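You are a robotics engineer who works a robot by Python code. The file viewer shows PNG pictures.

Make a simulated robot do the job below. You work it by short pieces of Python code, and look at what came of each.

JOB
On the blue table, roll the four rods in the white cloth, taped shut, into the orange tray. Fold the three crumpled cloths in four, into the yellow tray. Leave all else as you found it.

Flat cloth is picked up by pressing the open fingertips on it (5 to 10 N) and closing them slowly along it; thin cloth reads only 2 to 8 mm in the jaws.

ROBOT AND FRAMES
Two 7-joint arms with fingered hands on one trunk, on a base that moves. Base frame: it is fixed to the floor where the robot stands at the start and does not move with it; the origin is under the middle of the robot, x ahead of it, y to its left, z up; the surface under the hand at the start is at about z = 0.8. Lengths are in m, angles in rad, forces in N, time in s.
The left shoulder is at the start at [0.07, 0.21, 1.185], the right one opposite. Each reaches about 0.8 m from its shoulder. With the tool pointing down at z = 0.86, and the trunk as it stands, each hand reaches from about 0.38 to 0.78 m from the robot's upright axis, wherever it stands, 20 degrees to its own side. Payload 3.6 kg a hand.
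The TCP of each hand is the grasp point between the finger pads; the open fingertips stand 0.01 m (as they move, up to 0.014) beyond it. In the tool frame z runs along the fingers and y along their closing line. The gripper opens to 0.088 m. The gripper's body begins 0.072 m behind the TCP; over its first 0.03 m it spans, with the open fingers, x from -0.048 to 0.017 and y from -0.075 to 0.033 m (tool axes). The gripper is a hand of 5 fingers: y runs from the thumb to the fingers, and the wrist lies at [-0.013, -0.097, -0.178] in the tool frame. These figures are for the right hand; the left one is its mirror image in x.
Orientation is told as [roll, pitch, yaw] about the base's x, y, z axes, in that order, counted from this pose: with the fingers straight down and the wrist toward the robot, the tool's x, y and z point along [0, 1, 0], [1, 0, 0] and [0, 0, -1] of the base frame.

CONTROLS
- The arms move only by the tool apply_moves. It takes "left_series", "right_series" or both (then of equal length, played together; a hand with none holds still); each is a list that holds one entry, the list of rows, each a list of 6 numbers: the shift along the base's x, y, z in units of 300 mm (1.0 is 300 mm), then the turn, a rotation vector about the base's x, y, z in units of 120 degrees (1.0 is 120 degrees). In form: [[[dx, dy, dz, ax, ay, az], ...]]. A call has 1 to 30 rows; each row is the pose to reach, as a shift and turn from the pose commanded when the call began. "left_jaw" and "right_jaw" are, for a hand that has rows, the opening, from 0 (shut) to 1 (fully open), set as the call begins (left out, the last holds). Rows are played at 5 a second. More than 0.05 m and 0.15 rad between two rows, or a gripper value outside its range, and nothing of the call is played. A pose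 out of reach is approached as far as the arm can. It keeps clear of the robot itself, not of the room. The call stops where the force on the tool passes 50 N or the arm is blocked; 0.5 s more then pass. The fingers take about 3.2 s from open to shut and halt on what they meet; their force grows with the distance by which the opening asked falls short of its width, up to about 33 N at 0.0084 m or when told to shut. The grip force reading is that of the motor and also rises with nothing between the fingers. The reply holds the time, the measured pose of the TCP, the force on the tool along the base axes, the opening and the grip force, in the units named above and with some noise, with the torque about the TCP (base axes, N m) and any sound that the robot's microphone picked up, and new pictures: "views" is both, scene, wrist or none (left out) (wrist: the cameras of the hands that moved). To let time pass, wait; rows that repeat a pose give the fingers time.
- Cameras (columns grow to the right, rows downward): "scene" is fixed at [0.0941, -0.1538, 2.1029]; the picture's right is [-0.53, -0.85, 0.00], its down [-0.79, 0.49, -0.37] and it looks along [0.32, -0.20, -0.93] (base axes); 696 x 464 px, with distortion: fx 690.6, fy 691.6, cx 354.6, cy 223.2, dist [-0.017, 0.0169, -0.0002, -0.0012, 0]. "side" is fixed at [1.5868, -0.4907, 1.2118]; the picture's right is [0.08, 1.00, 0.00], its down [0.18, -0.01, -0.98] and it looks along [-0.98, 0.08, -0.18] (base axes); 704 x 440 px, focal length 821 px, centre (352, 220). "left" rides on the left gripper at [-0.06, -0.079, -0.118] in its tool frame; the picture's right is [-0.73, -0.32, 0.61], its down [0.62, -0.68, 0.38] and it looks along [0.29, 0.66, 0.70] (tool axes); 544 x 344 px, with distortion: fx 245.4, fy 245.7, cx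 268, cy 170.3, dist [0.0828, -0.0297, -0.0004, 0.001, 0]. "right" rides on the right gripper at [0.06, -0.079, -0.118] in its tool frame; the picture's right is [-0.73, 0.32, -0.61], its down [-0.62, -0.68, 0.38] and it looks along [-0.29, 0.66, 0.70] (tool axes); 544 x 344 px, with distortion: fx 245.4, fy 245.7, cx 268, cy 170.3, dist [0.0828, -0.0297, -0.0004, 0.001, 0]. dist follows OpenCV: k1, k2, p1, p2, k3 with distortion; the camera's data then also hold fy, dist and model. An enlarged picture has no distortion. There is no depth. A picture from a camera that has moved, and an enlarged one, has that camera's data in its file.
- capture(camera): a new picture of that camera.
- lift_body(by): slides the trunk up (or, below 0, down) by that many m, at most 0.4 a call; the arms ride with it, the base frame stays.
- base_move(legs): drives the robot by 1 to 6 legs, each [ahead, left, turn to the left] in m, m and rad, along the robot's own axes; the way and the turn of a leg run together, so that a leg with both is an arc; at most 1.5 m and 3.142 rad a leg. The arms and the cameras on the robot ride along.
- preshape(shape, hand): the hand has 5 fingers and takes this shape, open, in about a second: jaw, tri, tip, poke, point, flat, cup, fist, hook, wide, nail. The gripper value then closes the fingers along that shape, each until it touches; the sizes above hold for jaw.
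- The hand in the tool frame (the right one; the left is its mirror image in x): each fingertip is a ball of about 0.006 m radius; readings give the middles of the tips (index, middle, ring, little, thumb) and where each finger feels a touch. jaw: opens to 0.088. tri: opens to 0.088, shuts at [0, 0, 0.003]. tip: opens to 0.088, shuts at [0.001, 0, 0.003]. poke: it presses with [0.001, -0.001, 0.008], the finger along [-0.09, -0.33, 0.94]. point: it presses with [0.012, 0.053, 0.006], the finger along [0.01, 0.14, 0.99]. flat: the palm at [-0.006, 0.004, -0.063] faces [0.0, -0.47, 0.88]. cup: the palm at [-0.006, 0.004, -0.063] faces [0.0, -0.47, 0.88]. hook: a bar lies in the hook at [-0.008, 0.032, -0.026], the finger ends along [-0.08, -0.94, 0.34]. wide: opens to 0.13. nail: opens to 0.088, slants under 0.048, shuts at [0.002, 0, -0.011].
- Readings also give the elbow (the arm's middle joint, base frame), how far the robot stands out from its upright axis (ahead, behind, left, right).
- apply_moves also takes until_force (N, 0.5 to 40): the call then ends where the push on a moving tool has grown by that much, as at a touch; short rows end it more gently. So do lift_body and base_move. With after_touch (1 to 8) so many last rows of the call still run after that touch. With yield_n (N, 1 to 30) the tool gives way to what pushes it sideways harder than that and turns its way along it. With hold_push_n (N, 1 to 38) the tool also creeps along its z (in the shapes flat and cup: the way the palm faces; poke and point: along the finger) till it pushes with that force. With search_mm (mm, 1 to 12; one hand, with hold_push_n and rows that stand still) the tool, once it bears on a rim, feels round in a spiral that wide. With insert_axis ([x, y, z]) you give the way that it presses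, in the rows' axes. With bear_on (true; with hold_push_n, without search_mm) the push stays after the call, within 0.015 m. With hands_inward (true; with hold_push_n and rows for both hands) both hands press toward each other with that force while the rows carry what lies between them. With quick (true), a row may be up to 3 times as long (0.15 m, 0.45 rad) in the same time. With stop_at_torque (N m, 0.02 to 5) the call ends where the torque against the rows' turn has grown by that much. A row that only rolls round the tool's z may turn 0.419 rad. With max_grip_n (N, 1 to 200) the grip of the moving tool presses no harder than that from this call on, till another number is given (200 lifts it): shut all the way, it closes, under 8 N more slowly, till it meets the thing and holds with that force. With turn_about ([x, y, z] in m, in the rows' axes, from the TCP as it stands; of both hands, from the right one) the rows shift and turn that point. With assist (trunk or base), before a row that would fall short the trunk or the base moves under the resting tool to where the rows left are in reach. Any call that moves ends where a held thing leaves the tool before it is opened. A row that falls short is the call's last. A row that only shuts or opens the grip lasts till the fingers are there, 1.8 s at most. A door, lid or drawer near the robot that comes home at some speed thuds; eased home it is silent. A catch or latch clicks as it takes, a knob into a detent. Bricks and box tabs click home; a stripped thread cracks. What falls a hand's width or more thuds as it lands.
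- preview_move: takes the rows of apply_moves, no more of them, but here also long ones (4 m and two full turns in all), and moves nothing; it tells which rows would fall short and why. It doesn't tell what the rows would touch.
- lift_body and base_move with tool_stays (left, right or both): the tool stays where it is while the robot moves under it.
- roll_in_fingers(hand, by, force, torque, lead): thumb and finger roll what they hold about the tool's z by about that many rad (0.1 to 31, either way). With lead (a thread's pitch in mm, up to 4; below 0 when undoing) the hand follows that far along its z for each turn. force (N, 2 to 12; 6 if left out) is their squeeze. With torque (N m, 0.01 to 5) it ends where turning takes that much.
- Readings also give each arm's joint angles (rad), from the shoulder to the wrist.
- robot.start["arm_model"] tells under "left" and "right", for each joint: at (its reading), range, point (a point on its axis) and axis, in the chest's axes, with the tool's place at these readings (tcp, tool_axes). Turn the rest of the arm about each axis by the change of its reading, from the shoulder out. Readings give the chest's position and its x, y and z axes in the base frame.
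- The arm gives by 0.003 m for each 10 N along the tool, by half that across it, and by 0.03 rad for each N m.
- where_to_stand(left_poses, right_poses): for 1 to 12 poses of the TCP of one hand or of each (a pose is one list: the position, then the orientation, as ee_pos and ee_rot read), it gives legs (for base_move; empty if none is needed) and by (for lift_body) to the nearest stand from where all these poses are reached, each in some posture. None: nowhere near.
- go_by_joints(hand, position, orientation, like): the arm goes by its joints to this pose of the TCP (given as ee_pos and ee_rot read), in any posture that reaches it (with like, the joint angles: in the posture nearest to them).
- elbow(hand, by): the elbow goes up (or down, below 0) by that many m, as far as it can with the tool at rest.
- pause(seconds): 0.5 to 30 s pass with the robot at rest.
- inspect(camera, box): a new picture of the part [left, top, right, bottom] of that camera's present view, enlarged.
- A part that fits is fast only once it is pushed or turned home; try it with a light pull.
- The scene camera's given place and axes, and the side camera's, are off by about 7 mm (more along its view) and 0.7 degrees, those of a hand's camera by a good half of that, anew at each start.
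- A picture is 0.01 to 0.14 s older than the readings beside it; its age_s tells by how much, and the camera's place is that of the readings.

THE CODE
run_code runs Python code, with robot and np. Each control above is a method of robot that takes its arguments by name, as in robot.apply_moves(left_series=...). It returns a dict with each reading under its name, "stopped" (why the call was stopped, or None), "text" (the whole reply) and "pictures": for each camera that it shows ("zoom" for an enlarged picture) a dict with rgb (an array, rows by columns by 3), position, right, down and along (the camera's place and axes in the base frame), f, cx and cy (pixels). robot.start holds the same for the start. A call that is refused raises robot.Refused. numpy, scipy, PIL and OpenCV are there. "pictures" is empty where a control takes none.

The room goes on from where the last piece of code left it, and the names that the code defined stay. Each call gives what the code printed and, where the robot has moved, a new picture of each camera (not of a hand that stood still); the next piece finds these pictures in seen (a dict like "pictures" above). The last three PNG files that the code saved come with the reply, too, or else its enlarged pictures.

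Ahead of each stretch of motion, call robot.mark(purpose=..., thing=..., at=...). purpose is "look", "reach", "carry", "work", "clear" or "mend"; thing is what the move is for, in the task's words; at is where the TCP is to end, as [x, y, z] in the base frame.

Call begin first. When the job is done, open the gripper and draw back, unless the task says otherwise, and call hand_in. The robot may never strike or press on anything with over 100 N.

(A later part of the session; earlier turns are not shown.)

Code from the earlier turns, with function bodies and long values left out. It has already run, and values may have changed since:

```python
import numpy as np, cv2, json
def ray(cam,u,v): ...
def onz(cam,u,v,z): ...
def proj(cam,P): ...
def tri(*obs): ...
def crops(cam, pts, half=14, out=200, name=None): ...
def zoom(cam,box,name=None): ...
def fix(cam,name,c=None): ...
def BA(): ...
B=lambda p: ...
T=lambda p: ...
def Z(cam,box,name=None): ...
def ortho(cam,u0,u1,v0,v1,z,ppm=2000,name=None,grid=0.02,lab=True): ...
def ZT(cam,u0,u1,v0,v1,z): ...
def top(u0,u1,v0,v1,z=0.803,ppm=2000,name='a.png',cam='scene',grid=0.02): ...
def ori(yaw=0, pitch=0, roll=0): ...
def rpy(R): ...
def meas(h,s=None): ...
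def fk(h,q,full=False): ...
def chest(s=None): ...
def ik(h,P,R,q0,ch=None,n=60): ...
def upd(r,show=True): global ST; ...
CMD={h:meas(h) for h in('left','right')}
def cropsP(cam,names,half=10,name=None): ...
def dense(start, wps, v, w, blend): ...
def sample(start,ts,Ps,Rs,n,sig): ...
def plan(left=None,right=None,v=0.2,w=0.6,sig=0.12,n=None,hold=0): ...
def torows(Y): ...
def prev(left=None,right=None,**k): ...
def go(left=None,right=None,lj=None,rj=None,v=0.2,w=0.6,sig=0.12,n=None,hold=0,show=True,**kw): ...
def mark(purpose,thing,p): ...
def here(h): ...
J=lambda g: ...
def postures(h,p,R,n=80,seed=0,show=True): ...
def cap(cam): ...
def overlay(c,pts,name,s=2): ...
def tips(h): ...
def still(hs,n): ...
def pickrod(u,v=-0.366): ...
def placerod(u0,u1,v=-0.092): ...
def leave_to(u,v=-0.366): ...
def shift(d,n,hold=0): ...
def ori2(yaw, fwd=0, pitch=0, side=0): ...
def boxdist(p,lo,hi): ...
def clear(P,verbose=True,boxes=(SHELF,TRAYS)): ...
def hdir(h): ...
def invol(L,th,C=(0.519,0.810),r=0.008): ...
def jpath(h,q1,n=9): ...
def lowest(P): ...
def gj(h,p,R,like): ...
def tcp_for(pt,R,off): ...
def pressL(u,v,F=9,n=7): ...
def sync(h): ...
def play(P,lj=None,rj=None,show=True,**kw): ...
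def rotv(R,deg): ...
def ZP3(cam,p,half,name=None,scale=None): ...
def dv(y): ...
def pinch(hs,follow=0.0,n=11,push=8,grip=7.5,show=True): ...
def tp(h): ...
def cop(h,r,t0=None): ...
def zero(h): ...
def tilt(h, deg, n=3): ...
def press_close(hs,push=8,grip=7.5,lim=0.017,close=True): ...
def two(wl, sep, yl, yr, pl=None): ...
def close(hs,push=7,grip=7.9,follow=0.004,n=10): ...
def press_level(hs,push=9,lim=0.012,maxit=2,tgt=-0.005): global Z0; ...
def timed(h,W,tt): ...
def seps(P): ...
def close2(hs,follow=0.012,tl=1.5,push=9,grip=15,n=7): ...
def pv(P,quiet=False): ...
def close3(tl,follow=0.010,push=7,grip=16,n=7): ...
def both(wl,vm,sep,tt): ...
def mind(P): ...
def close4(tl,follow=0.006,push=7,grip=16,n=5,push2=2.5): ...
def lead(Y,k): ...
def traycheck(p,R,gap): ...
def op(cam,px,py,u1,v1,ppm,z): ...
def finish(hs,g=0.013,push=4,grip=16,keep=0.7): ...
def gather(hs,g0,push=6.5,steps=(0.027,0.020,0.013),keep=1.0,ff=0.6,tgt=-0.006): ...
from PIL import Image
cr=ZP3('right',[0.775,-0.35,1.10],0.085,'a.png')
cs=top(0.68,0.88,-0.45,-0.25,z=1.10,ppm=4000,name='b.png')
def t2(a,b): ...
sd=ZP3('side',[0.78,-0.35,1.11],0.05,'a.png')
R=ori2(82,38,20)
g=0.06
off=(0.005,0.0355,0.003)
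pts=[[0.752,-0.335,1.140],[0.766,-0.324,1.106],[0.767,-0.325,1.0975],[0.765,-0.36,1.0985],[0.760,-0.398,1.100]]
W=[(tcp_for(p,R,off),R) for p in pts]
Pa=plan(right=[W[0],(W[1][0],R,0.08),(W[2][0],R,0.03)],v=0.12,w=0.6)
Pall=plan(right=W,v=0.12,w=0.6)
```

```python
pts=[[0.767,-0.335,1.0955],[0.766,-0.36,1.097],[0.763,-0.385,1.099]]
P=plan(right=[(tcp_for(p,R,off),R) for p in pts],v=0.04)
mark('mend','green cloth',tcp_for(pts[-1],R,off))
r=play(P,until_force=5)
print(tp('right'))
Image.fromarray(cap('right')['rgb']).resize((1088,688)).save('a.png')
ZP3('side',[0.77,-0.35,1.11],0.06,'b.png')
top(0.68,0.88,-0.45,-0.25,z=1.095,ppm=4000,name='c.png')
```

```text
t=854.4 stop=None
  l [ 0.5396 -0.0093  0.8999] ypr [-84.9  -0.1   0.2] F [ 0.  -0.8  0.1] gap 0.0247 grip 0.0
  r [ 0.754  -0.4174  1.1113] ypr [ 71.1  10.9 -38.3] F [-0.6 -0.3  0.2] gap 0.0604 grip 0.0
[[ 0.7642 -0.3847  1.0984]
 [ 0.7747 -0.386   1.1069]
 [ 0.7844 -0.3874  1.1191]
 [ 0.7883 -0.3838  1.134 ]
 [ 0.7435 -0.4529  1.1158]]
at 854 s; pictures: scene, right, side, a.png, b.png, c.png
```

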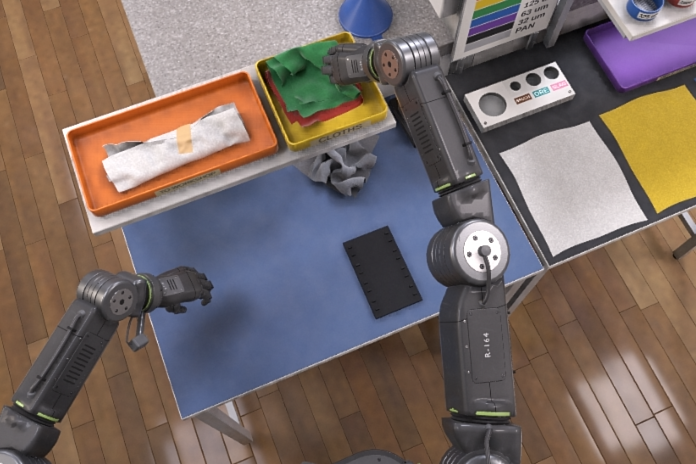

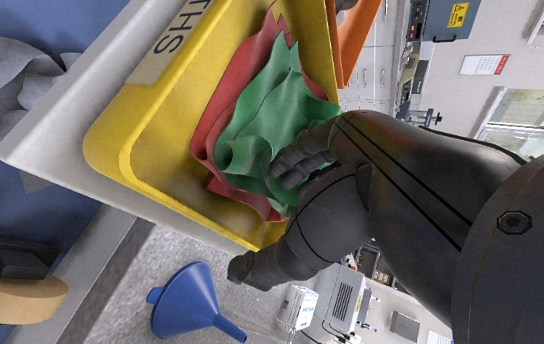

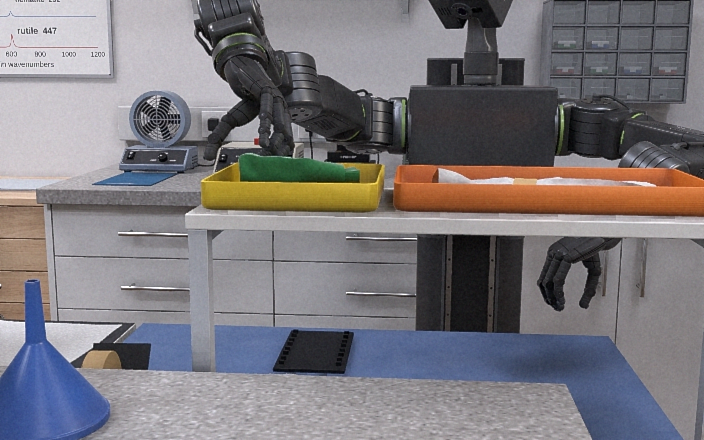

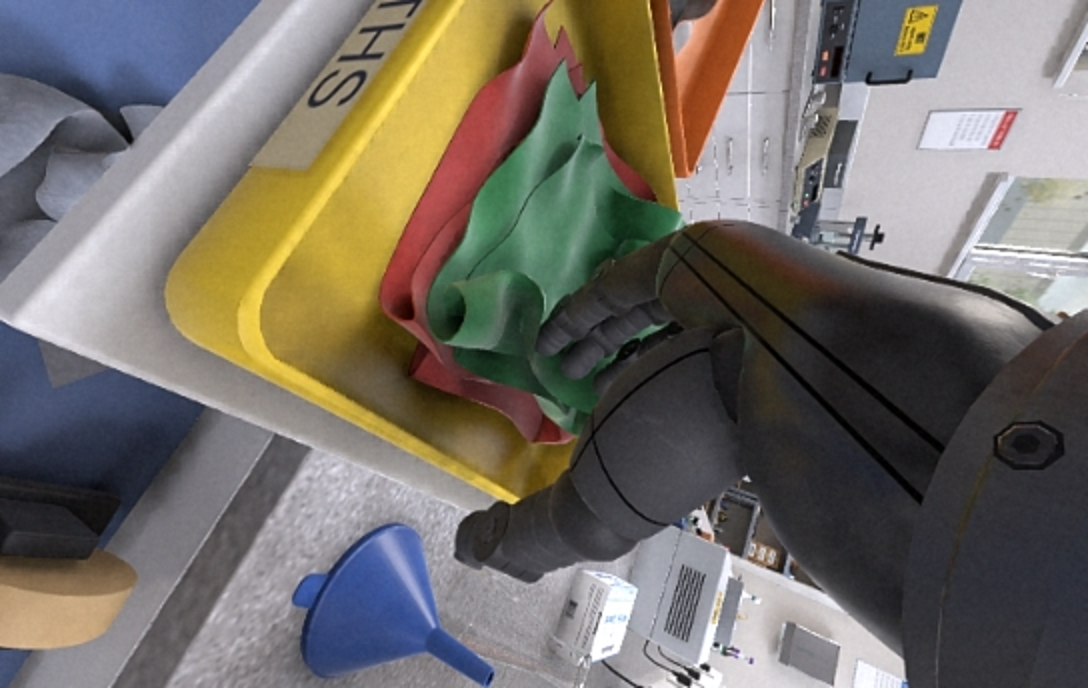

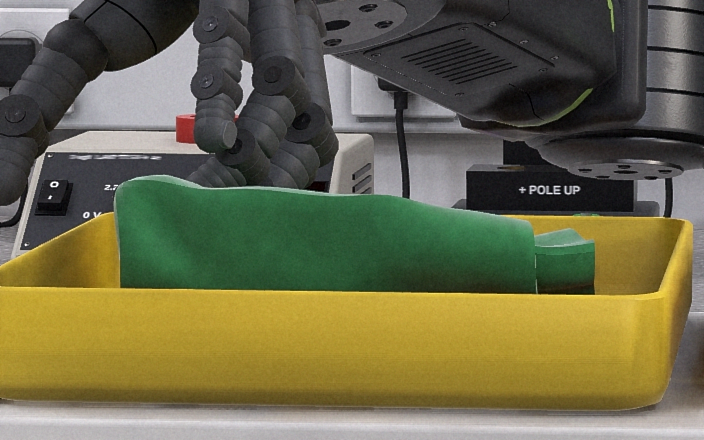

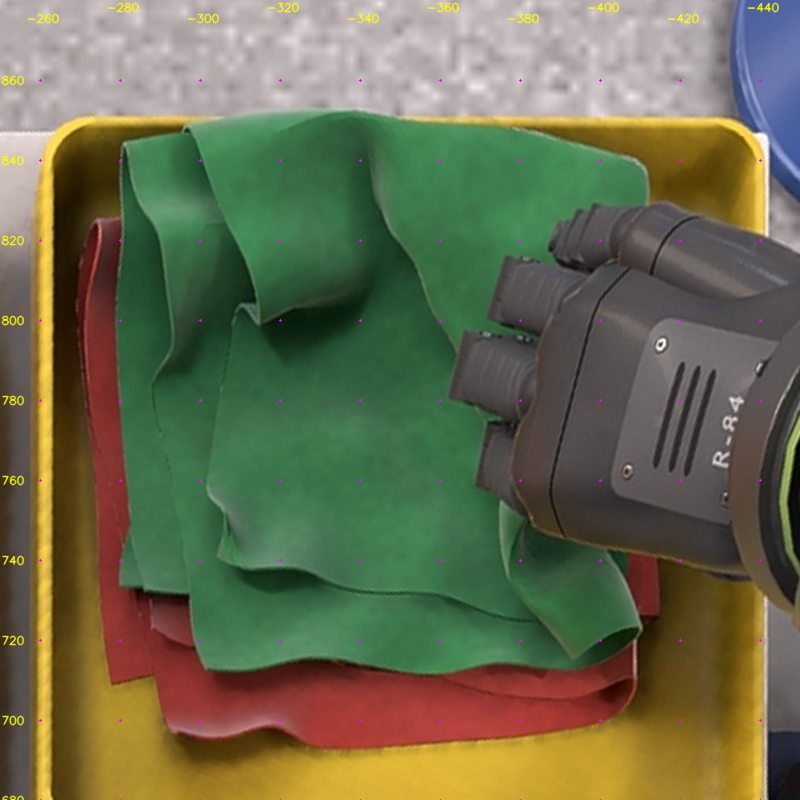

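```python
pts=[[0.752,-0.396,1.0985],[0.737,-0.410,1.099],[0.728,-0.422,1.104],[0.722,-0.425,1.135]]
P=plan(right=[(tcp_for(p,R,off),R,s) for p,s in zip(pts,[0.04,0.04,0.04,0.08])],v=0.04)
for p in pts: traycheck(tcp_for(p,R,off),R,g)
print(robot.preview_move(right_series=torows(P['right']))['text'][:100])
mark('mend','green cloth',tcp_for(pts[-1],R,off))
r=play(P)
print(tp('right'))
Image.fromarray(cap('right')['rgb']).resize((1088,688)).save('a.png')
ZP3('side',[0.77,-0.35,1.11],0.06,'b.png')
top(0.68,0.88,-0.45,-0.25,z=1.095,ppm=4000,name='c.png')
```

```text
[('cam', 0.08), ('arm', 0.094), ('th1', 0.033), ('th2', 0.049), ('ix1', 0.036), ('ix2', 0.052), ('palm', 0.052), ('body', 0.077)]
[('cam', 0.093), ('arm', 0.103), ('th1', 0.04), ('th2', 0.052), ('ix1', 0.036), ('ix2', 0.042), ('palm', 0.048), ('body', 0.078)]
[('cam', 0.105), ('arm', 0.114), ('th1', 0.051), ('th2', 0.06), ('ix1', 0.031), ('ix2', 0.042), ('palm', 0.053), ('body', 0.085)]
[('cam', 0.132), ('arm', 0.144), ('th1', 0.078), ('th2', 0.09), ('ix1', 0.052), ('ix2', 0.069), ('palm', 0.084), ('body', 0.117)]
every row is in reach
right fingertips at the last pose, as now bent (base frame): [[0.645, -0.536, 
t=857.8 stop=None
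  l [ 0.5396 -0.0094  0.8998] ypr [-84.9  -0.1   0.2] F [-0.5 -0.7  0.2] gap 0.0247 grip 0.0
  r [ 0.7129 -0.4574  1.1473] ypr [ 71.1  10.9 -38.3] F [-0.4 -0.7 -0.3] gap 0.0604 grip 0.1
[[ 0.7231 -0.4247  1.1344]
 [ 0.7336 -0.426   1.1429]
 [ 0.7433 -0.4273  1.1551]
 [ 0.7472 -0.4237  1.17  ]
 [ 0.7024 -0.4928  1.1518]]
at 858 s; pictures: scene, right, side, a.png, b.png, c.png
```

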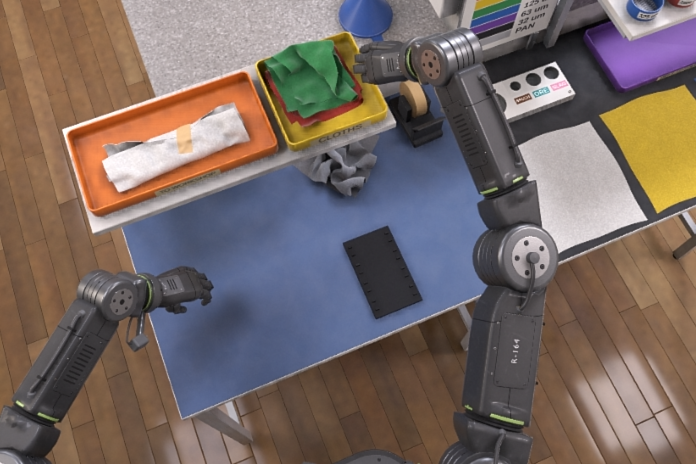

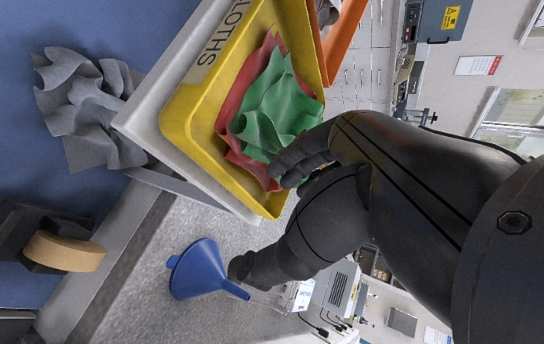

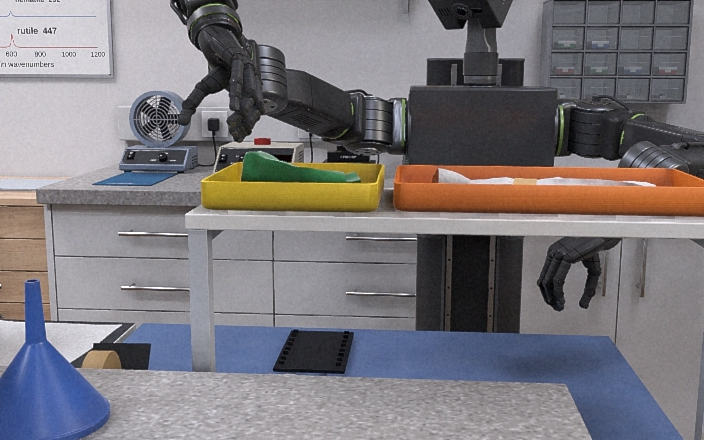

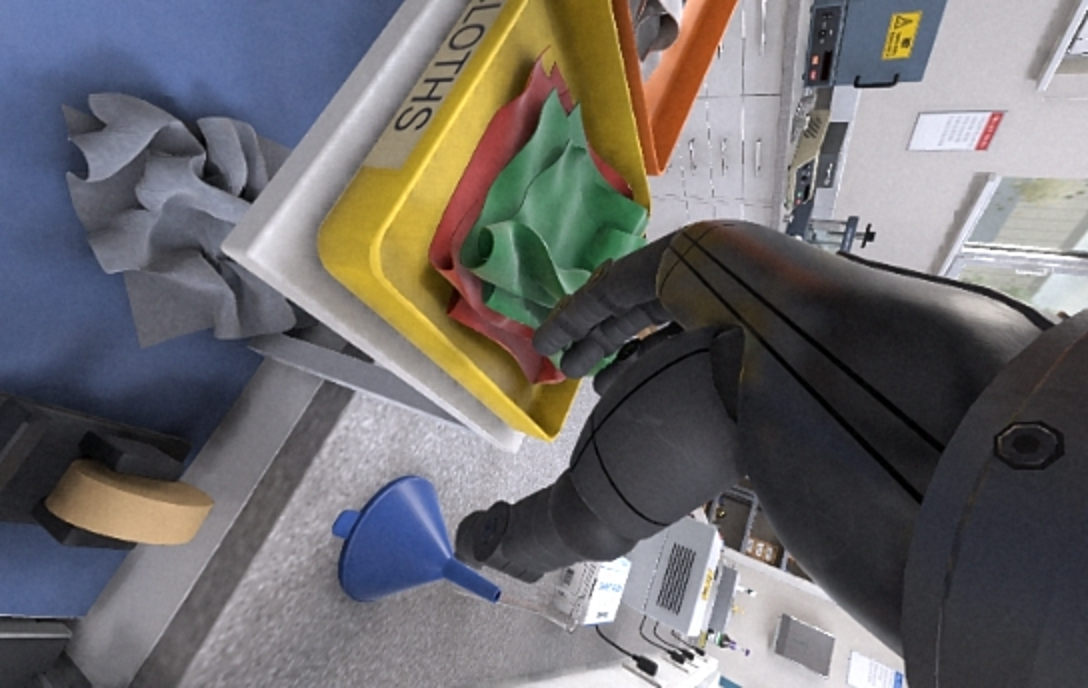

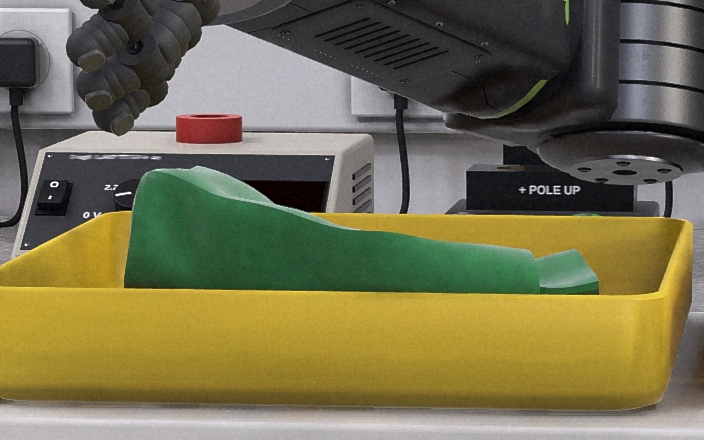

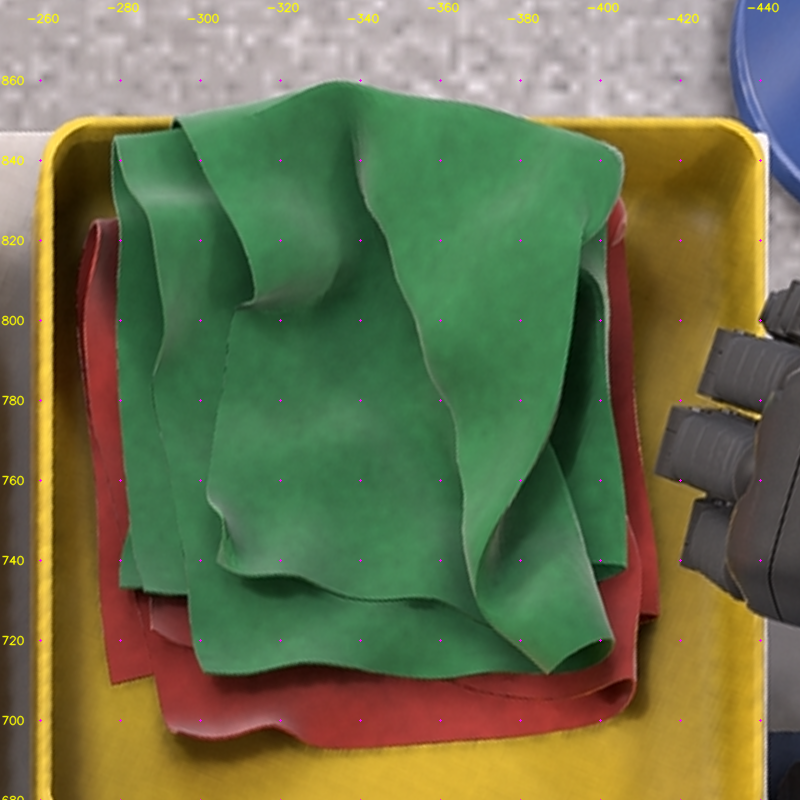

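```python
R=ori2(84,28,20)
pts=[[0.722,-0.385,1.130],[0.724,-0.352,1.112],[0.725,-0.350,1.0945],[0.725,-0.385,1.0955],[0.724,-0.412,1.0965]]
W=[(tcp_for(p,R,off),R,s) for p,s in zip(pts,[0.1,0.1,0.04,0.04,0.04])]
for p,_,_ in W:
    traycheck(p,R,g);print('   thumb',T(B(p)+R@np.array([0,-0.036,0.002])),'mid',T(B(p)+R@np.array([-0.009,0.036,0.003])))
P=plan(right=W,v=0.1)
r=robot.preview_move(right_series=torows(P['right']));print(r['text'][:100])
if 'every row is in reach' in r['text']:
    mark('mend','green cloth',W[-1][0])
    r=play(P)
    print(tp('right'))
    Image.fromarray(cap('right')['rgb']).resize((1088,688)).save('a.png')
    ZP3('side',[0.77,-0.35,1.11],0.06,'b.png')
    top(0.68,0.88,-0.45,-0.25,z=1.095,ppm=4000,name='c.png')
```

```text
[('cam', 0.133), ('arm', 0.147), ('th1', 0.069), ('th2', 0.089), ('ix1', 0.054), ('ix2', 0.07), ('palm', 0.087), ('body', 0.121)]
   thumb [ 0.7083 -0.452   1.1515] mid [ 0.7344 -0.386   1.1364]
[('cam', 0.116), ('arm', 0.129), ('th1', 0.055), ('th2', 0.072), ('ix1', 0.043), ('ix2', 0.054), ('palm', 0.069), ('body', 0.103)]
   thumb [ 0.7103 -0.419   1.1335] mid [ 0.7364 -0.353   1.1184]
[('cam', 0.101), ('arm', 0.112), ('th1', 0.039), ('th2', 0.055), ('ix1', 0.033), ('ix2', 0.039), ('palm', 0.052), ('body', 0.086)]
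   thumb [ 0.7113 -0.417   1.116 ] mid [ 0.7374 -0.351   1.1009]
[('cam', 0.102), ('arm', 0.113), ('th1', 0.034), ('th2', 0.055), ('ix1', 0.034), ('ix2', 0.04), ('palm', 0.053), ('body', 0.087)]
   thumb [ 0.7113 -0.452   1.117 ] mid [ 0.7374 -0.386   1.1019]
[('cam', 0.107), ('arm', 0.117), ('th1', 0.045), ('th2', 0.058), ('ix1', 0.035), ('ix2', 0.041), ('palm', 0.054), ('body', 0.088)]
   thumb [ 0.7103 -0.479   1.118 ] mid [ 0.7364 -0.413   1.1029]
right hand would fall short: row 14, 15, 16 (row 14: joint 6 at its end (1 is at the shoulder); shor
at 858 s; pictures: scene, side
```

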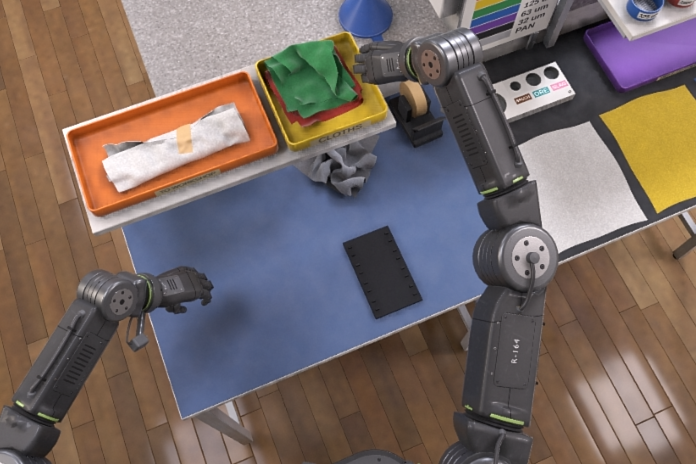

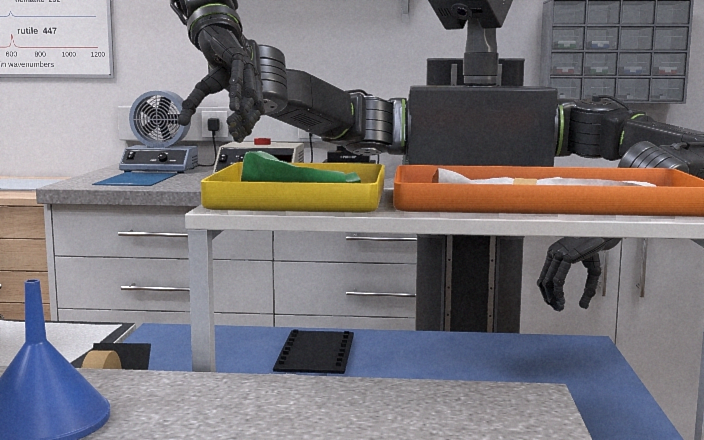

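```python
R=ori2(82,35,20)
W=[(tcp_for(p,R,off),R,s) for p,s in zip(pts,[0.1,0.1,0.04,0.04,0.04])]
print('   thumb',T(B(W[3][0])+R@np.array([0,-0.036,0.002])))
P=plan(right=W,v=0.1)
r=robot.preview_move(right_series=torows(P['right']));print(r['text'][:100])
if 'every row is in reach' in r['text']:
    mark('mend','green cloth',W[-1][0])
    r=play(P)
    print(tp('right'))
    Image.fromarray(cap('right')['rgb']).resize((1088,688)).save('a.png')
    ZP3('side',[0.77,-0.35,1.11],0.06,'b.png')
    top(0.68,0.88,-0.45,-0.25,z=1.095,ppm=4000,name='c.png')
```

```text
thumb [ 0.7069 -0.4519  1.1138]
every row is in reach
right fingertips at the last pose, as now bent (base frame): [[0.649, -0.523, 
t=861.3 stop=None
  l [ 0.5396 -0.0094  0.8998] ypr [-84.9  -0.1   0.2] F [-1.  -0.4  0.5] gap 0.0247 grip 0.1
  r [ 0.7158 -0.4436  1.1088] ypr [ 71.6  11.8 -35.3] F [-0.5 -0.8  0.2] gap 0.0605 grip 0.0
[[ 0.7254 -0.4109  1.0954]
 [ 0.7363 -0.4123  1.1034]
 [ 0.7467 -0.4137  1.115 ]
 [ 0.7514 -0.4101  1.1297]
 [ 0.7055 -0.4791  1.1138]]
at 861 s; pictures: scene, right, side, a.png, b.png, c.png
```

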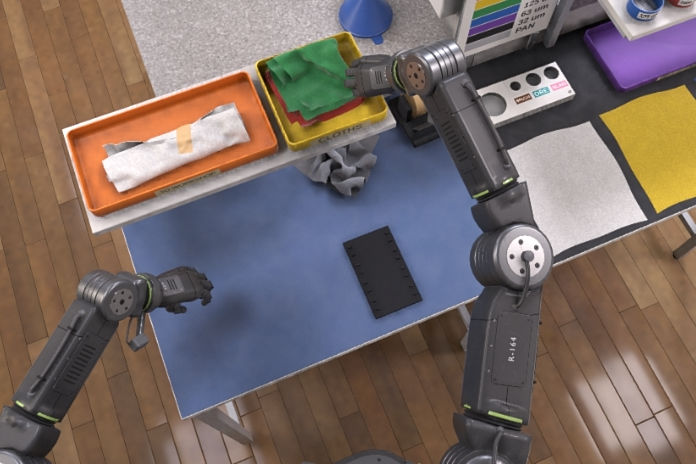

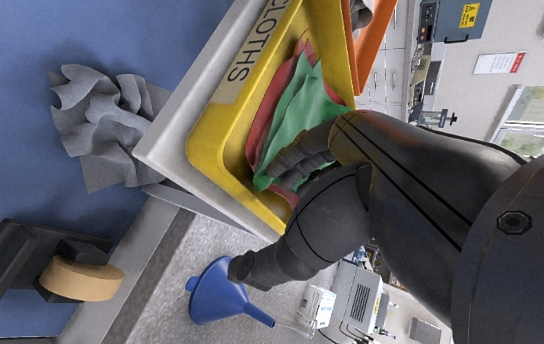

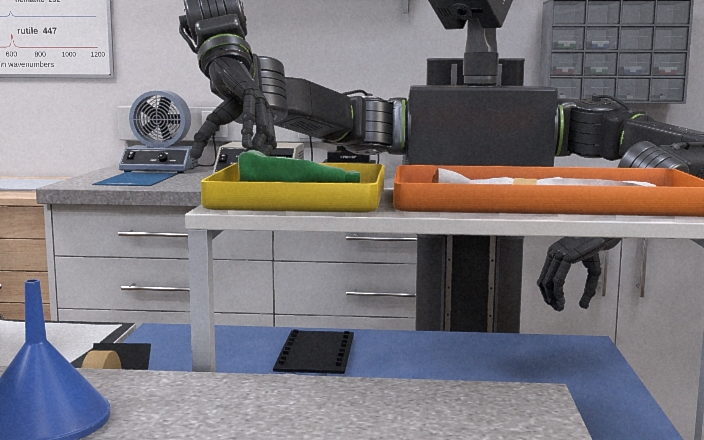

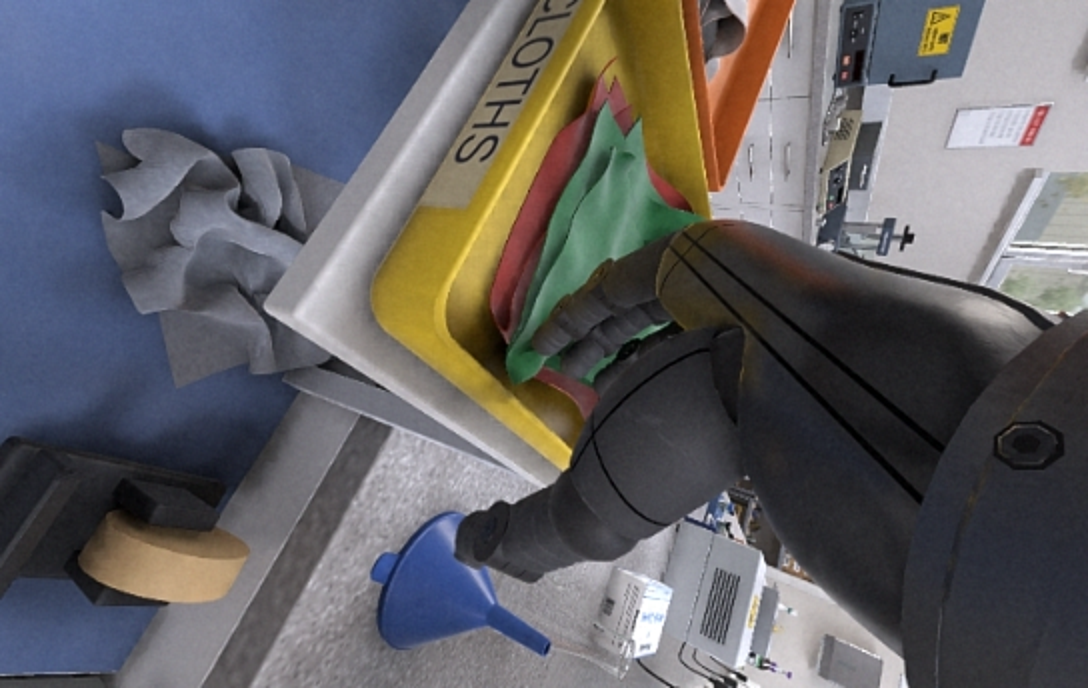

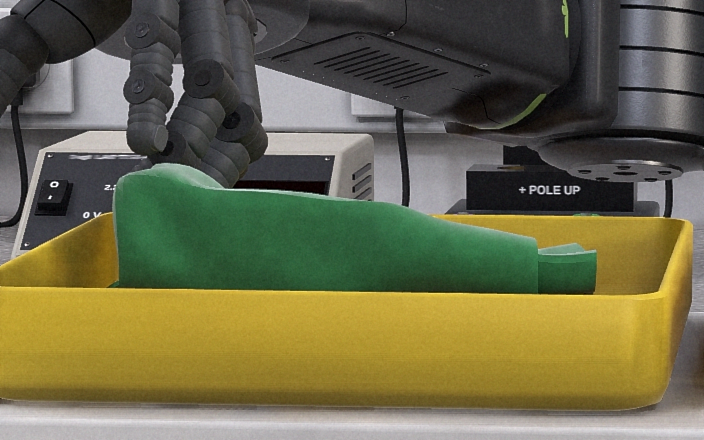

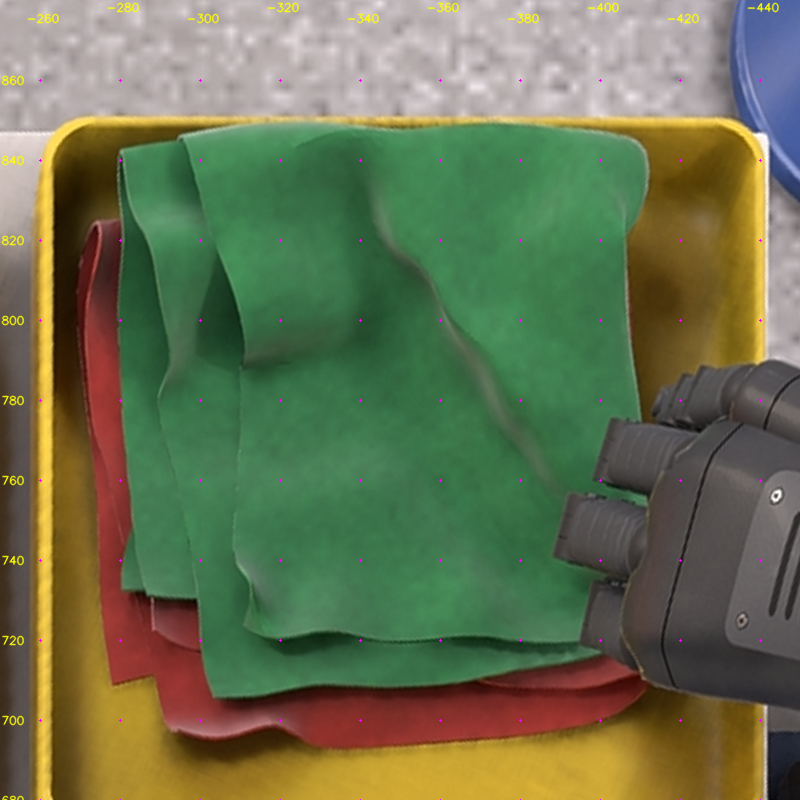

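```python
cg=ZP3('right',[0.76,-0.385,0.81],0.125,'a.png')
ortho(cg,0.64,0.88,-0.51,-0.27,0.805,3300,'b.png',0.02)
csg=top(0.62,0.86,-0.51,-0.27,z=0.805,ppm=3300,name='c.png')
```

```text
at 861 s; pictures: a.png, b.png, c.png
```

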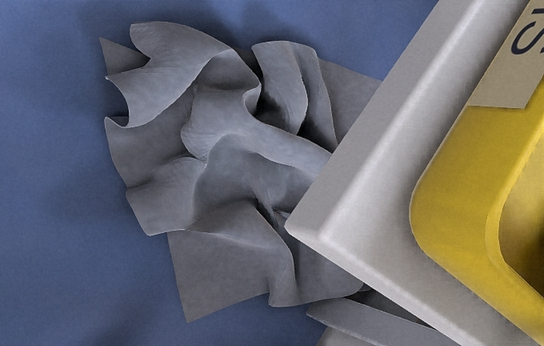

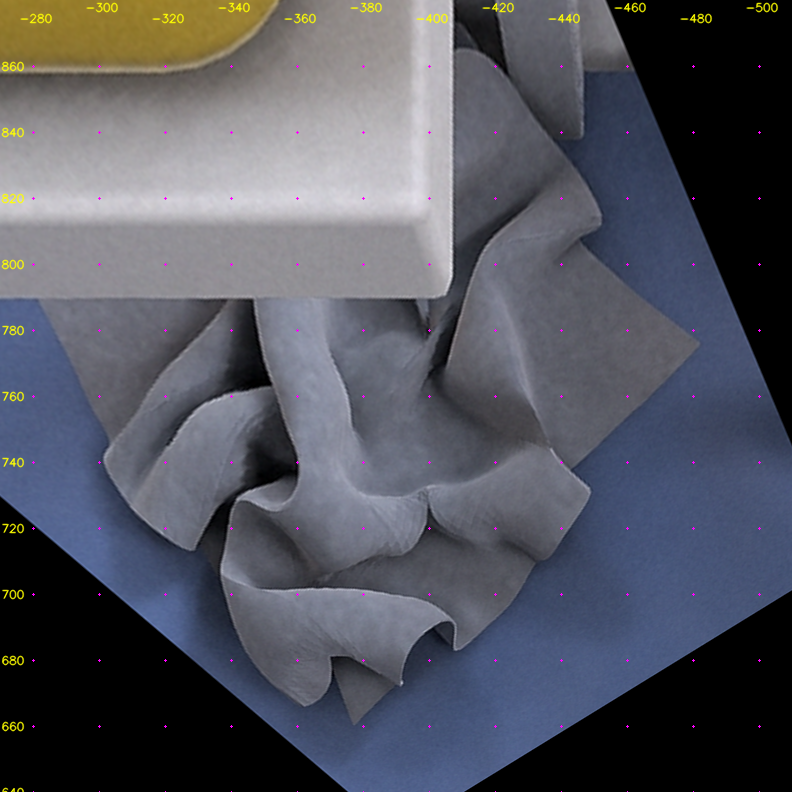

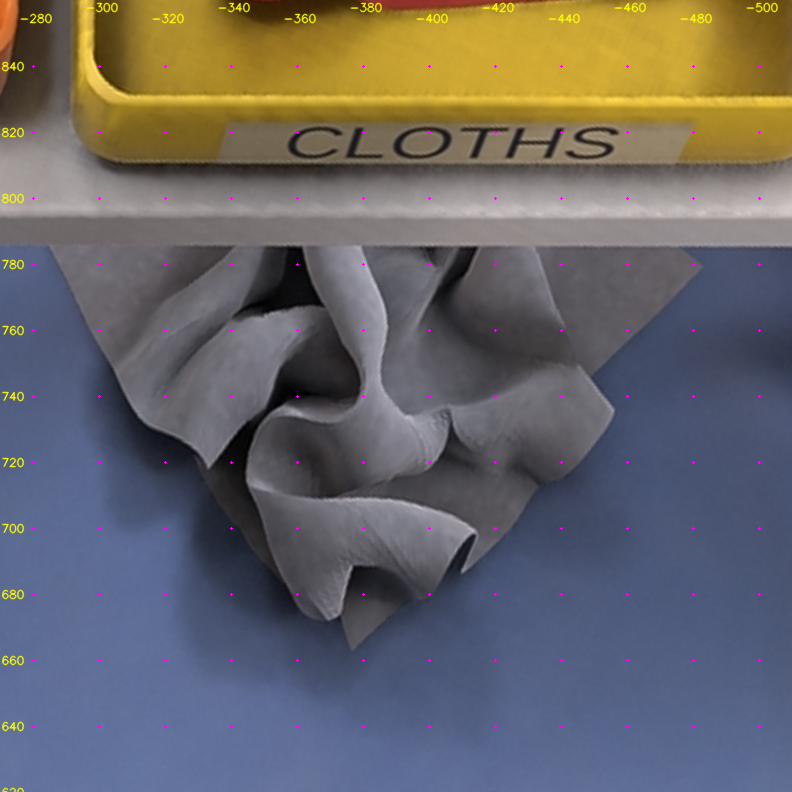

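```python
Rg=ori2(80,33,7);off=(0.005,0.0355,0.003)
Rt=CMD['right'][1]
pN=[0.670,-0.379,0.8075]
Wr=[([0.712,-0.446,1.145],Rt,0.08),([0.60,-0.44,1.135],ori2(82,34,16)),([0.555,-0.43,1.03],ori2(80,33,10)),([0.575,-0.415,0.90],Rg),(tcp_for([0.655,-0.379,0.828],Rg,off),Rg,0.12),(tcp_for([0.667,-0.379,0.813],Rg,off),Rg,0.04)]
Wl=[([0.52,0.08,0.91],ori(-80,0)),([0.50,0.13,0.91],ori(-75,0))]
P=plan(right=Wr,left=Wl,v=0.17)
ok=pv(P)
for n,o in [('thumb',[0,-0.036,0.002]),('mid',[-0.009,0.036,0.003]),('cam',[0.06,-0.079,-0.118])]: print(n,T(B(tcp_for(pN,Rg,off))+Rg@np.array(o)))
Pd=plan(right=Wr+[(tcp_for(p,Rg,off),Rg) for p in ([0.63,-0.37,0.807],[0.62,-0.30,0.807],[0.62,-0.15,0.807],[0.61,-0.03,0.807])],left=Wl,v=0.3);pv(Pd)
```

```text
['every row is in reach'] 22
left shelf clearance (np.float64(0.064), 0, 0) ik err 0.0001 q [ 1.36  1.13 -1.36  1.77  1.92 -1.12 -0.77] elbow [0.2349 0.3752 1.0794]
right shelf clearance (np.float64(0.001), 0, 5) ik err 0.0001 q [ 1.25  0.92 -1.48  1.19  2.02 -0.66 -1.62] elbow [ 0.2785 -0.5371  1.0447]
hands apart 0.366 11
left table clearance (np.float64(0.095), 0, 5)
right table clearance (np.float64(0.016), 21, 5)
thumb [ 0.6585 -0.4496  0.8116]
mid [ 0.6817 -0.3809  0.815 ]
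cam [ 0.5372 -0.4668  0.8811]
['every row is in reach'] 23
left shelf clearance (np.float64(0.064), 0, 0) ik err 0.0001 q [ 1.36  1.13 -1.36  1.77  1.92 -1.12 -0.77] elbow [0.2349 0.3752 1.0794]
right shelf clearance (np.float64(0.002), 0, 5) ik err 0.0002 q [ 1.33  0.37 -1.67  1.51  0.82 -0.67 -0.07] elbow [ 0.3673 -0.3926  1.0337]
hands apart 0.111 22
left table clearance (np.float64(0.095), 0, 5)
right table clearance (np.float64(0.01), 22, 5)
at 861 s; pictures: scene, side
```

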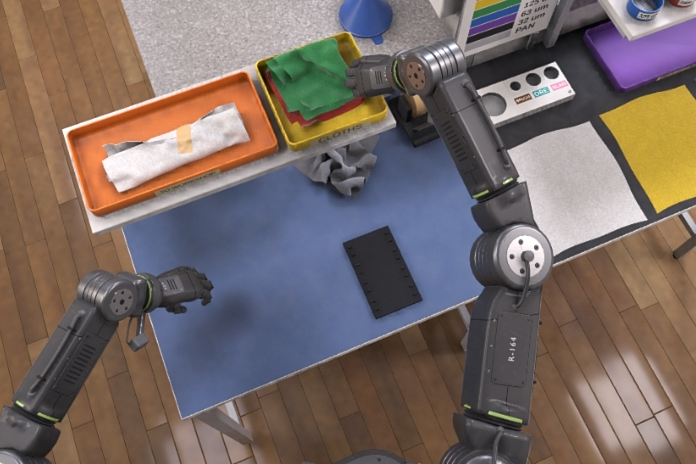

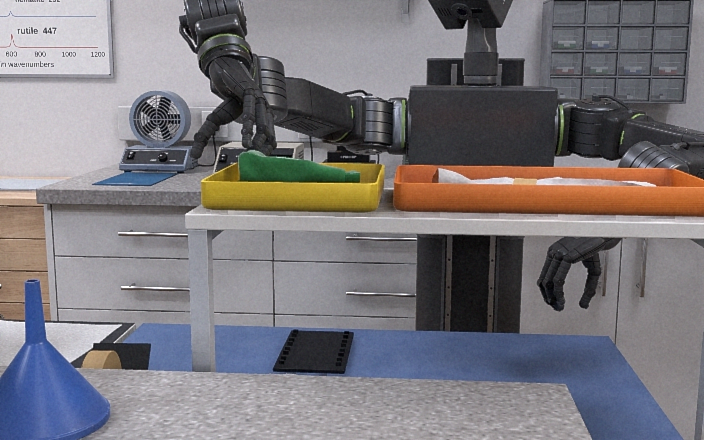

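```python
clear({h:Y[3:] for h,Y in P.items()})
import io,contextlib,re
b=io.StringIO()
with contextlib.redirect_stdout(b): clear({h:Y[3:] for h,Y in P.items()})
cl=[float(x) for x in re.findall(r'clearance \(np.float64\((-?[\d.]+)\)',b.getvalue())]
if min(cl)>0.012:
    mark('reach','grey cloth',Wr[-1][0])
    play(P)
    print(tp('right'))
    ZP3('right',[0.672,-0.379,0.805],0.04,'a.png')
    top(0.62,0.74,-0.44,-0.32,z=0.803,ppm=6000,name='b.png')
    top(0.66,0.88,-0.46,-0.24,z=1.095,ppm=3500,name='c.png')
```

```text
left shelf clearance (np.float64(0.068), 0, 0) ik err 0.0001 q [ 1.36  1.13 -1.36  1.77  1.92 -1.12 -0.77] elbow [0.2349 0.3752 1.0794]
right shelf clearance (np.float64(0.03), 1, 5) ik err 0.0001 q [ 1.25  0.92 -1.48  1.19  2.02 -0.66 -1.62] elbow [ 0.2785 -0.5371  1.0447]
hands apart 0.366 8
t=866.7 stop=None
  l [0.4999 0.1298 0.9103] ypr [-75.1  -0.2   0.2] F [-0.7 -0.1 -0.8] gap 0.0247 grip 0.1
  r [ 0.6624 -0.4146  0.8192] ypr [ 77.5   0.6 -32.1] F [-0.5  0.2  0.6] gap 0.0605 grip 0.1
[[ 0.6686 -0.3791  0.8128]
 [ 0.6797 -0.3809  0.8204]
 [ 0.6903 -0.3837  0.8316]
 [ 0.6948 -0.3827  0.8467]
 [ 0.6556 -0.4511  0.8168]]
at 867 s; pictures: scene, right, left, side, a.png, b.png, c.png
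```

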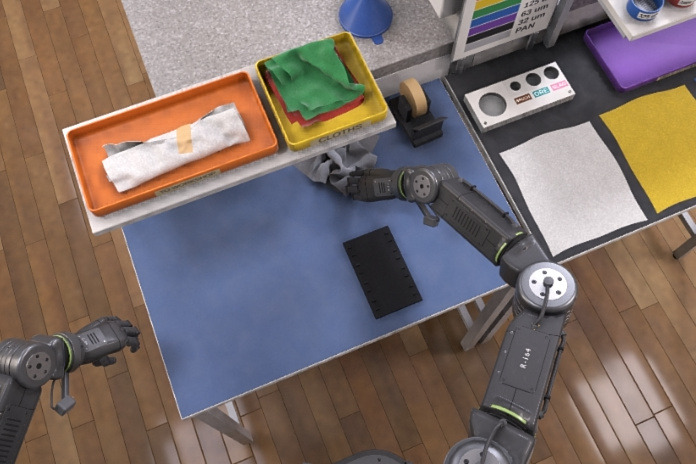

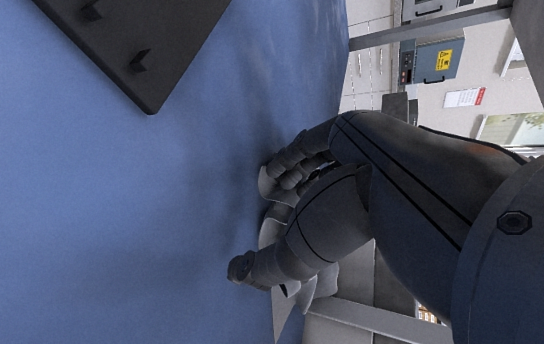

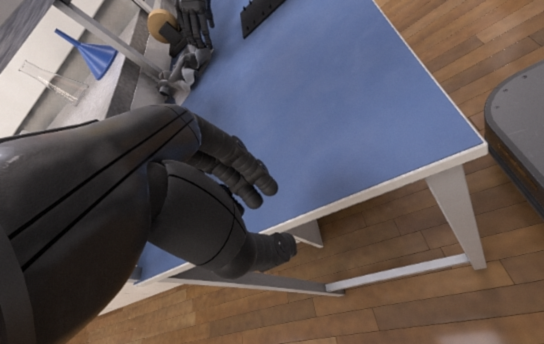

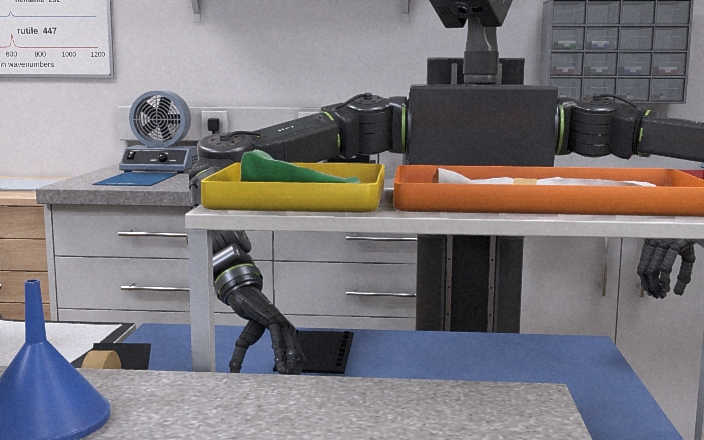

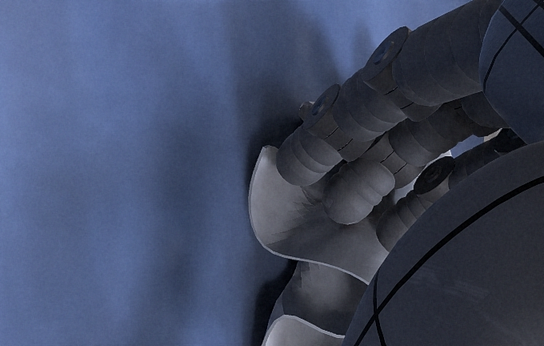

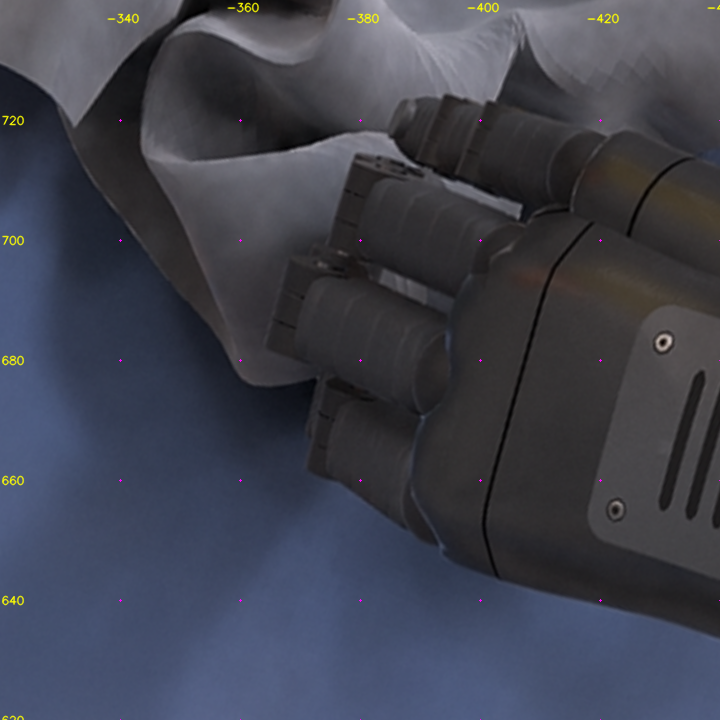

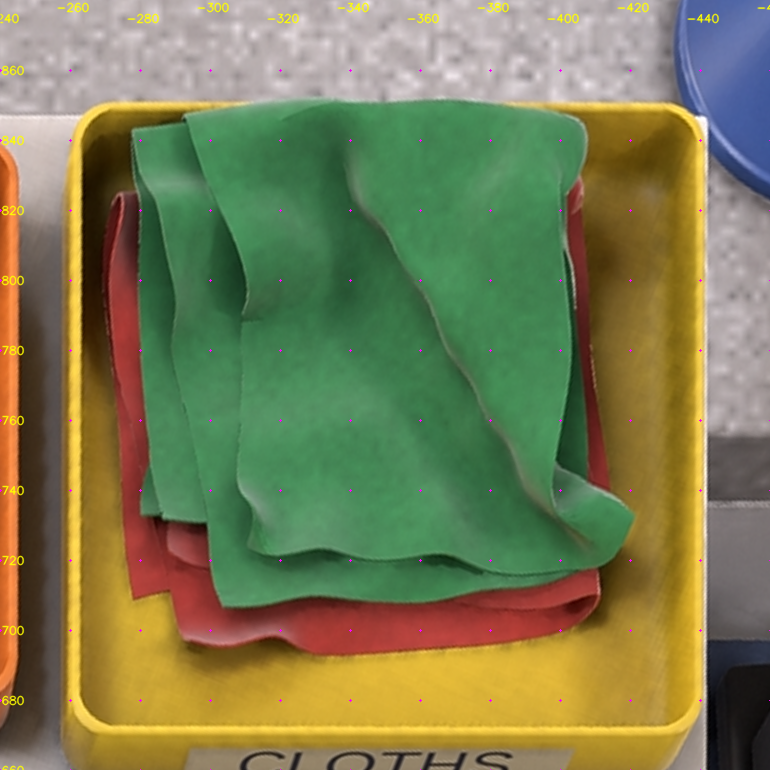

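```python
mark('reach','grey cloth',tcp_for([0.672,-0.380,0.8075],Rg,off))
z0=zero('right')
r=play({'right':shift(B([0,-0.001,-0.002])-B([0,0,0]),2,2)},hold_push_n=3,show=False)
if np.linalg.norm(np.array(r['right_ft_force'])-z0[0])<2: r=play(still(['right'],3),hold_push_n=3,show=False)
upd(r);print(tp('right'),r.get('right_touch'),T(np.array(r['right_ft_force'])-z0[0]))
c=ZP3('right',[0.672,-0.379,0.805],0.04,'a.png')
ortho(c,0.63,0.73,-0.44,-0.34,0.802,6000,'b.png',0.01)
```

```text
t=868.7 stop=None
  l [0.4999 0.1298 0.9103] ypr [-75.1  -0.2   0.2] F [-0.5 -0.1 -0.7] gap 0.0247 grip 0.0
  r [ 0.6629 -0.4161  0.815 ] ypr [ 77.5   0.6 -32.1] F [-0.7  0.4  0.5] gap 0.0605 grip 0.0
[[ 0.6691 -0.3806  0.8086]
 [ 0.6802 -0.3825  0.8162]
 [ 0.6908 -0.3852  0.8274]
 [ 0.6953 -0.3842  0.8425]
 [ 0.656  -0.4527  0.8126]] None [-0.131   0.1812 -0.1   ]
at 869 s; pictures: scene, right, side, a.png, b.png
```

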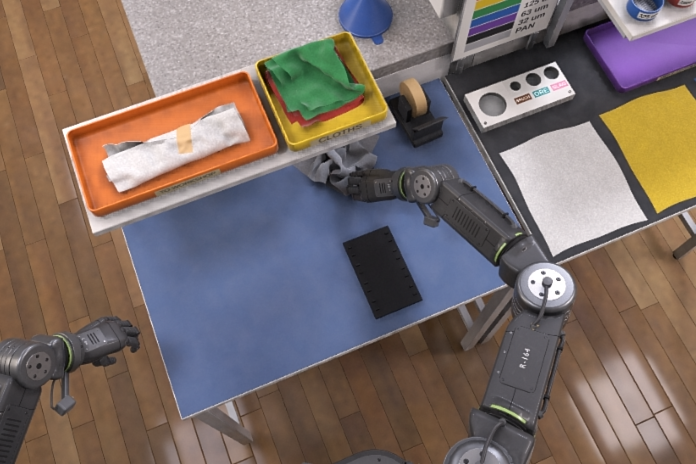

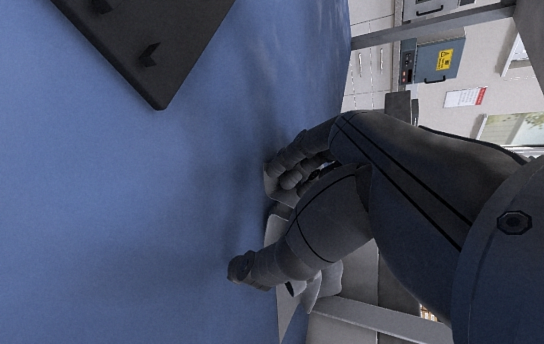

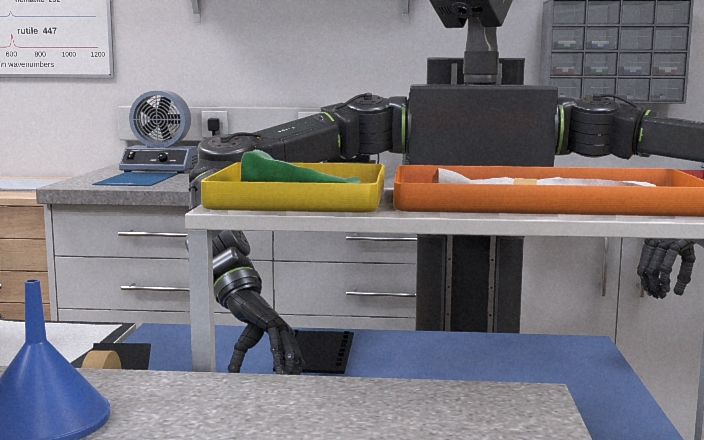

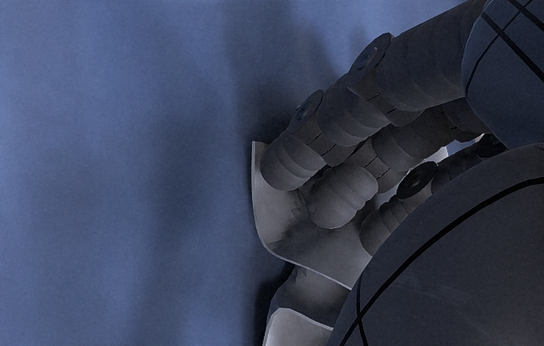

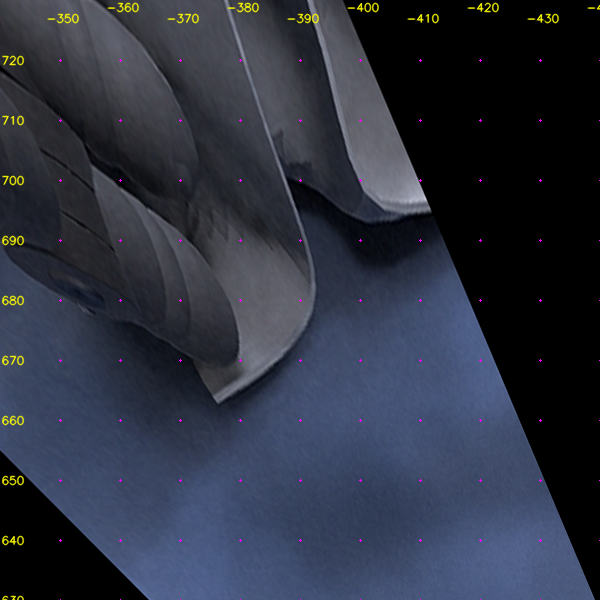

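```python
dT=lambda d: B(d)-B([0,0,0])
r=play({'right':shift(dT([0.002,-0.001,-0.0015]),1,3)},hold_push_n=3,show=False)
F=T(np.array(r['right_ft_force'])-z0[0]);print(F,tp('right')[0],r.get('right_touch'))
if F[2]<2: 
    r=play(still(['right'],3),hold_push_n=3,show=False);F=T(np.array(r['right_ft_force'])-z0[0]);print(F,tp('right')[0],r.get('right_touch'))
if F[2]>1.8:
    p=here('right')
    mark('work','grey cloth',p+[-0.04,0.03,0])
    P=plan(right=[(T(CMD['right'][0])+[-0.025,0.008,0],Rg),(T(CMD['right'][0])+[-0.04,0.035,0],Rg)],v=0.06)
    r=play(P,hold_push_n=3)
    print(T(np.array(r['right_ft_force'])-z0[0]),tp('right')[0],r.get('right_touch'))
c=ZP3('right',tp('right')[0],0.05,'a.png')
top(0.58,0.82,-0.50,-0.26,z=0.803,ppm=3200,name='b.png')
```

```text
[-0.7393  0.1828 -0.1   ] [ 0.6718 -0.3819  0.8068] None
[-0.5096  0.0178  0.9   ] [ 0.6719 -0.3817  0.8066] [[0.0072, 0.0381, 0.0102], None, None, None, None]
at 871 s; pictures: scene, side, a.png, b.png
```

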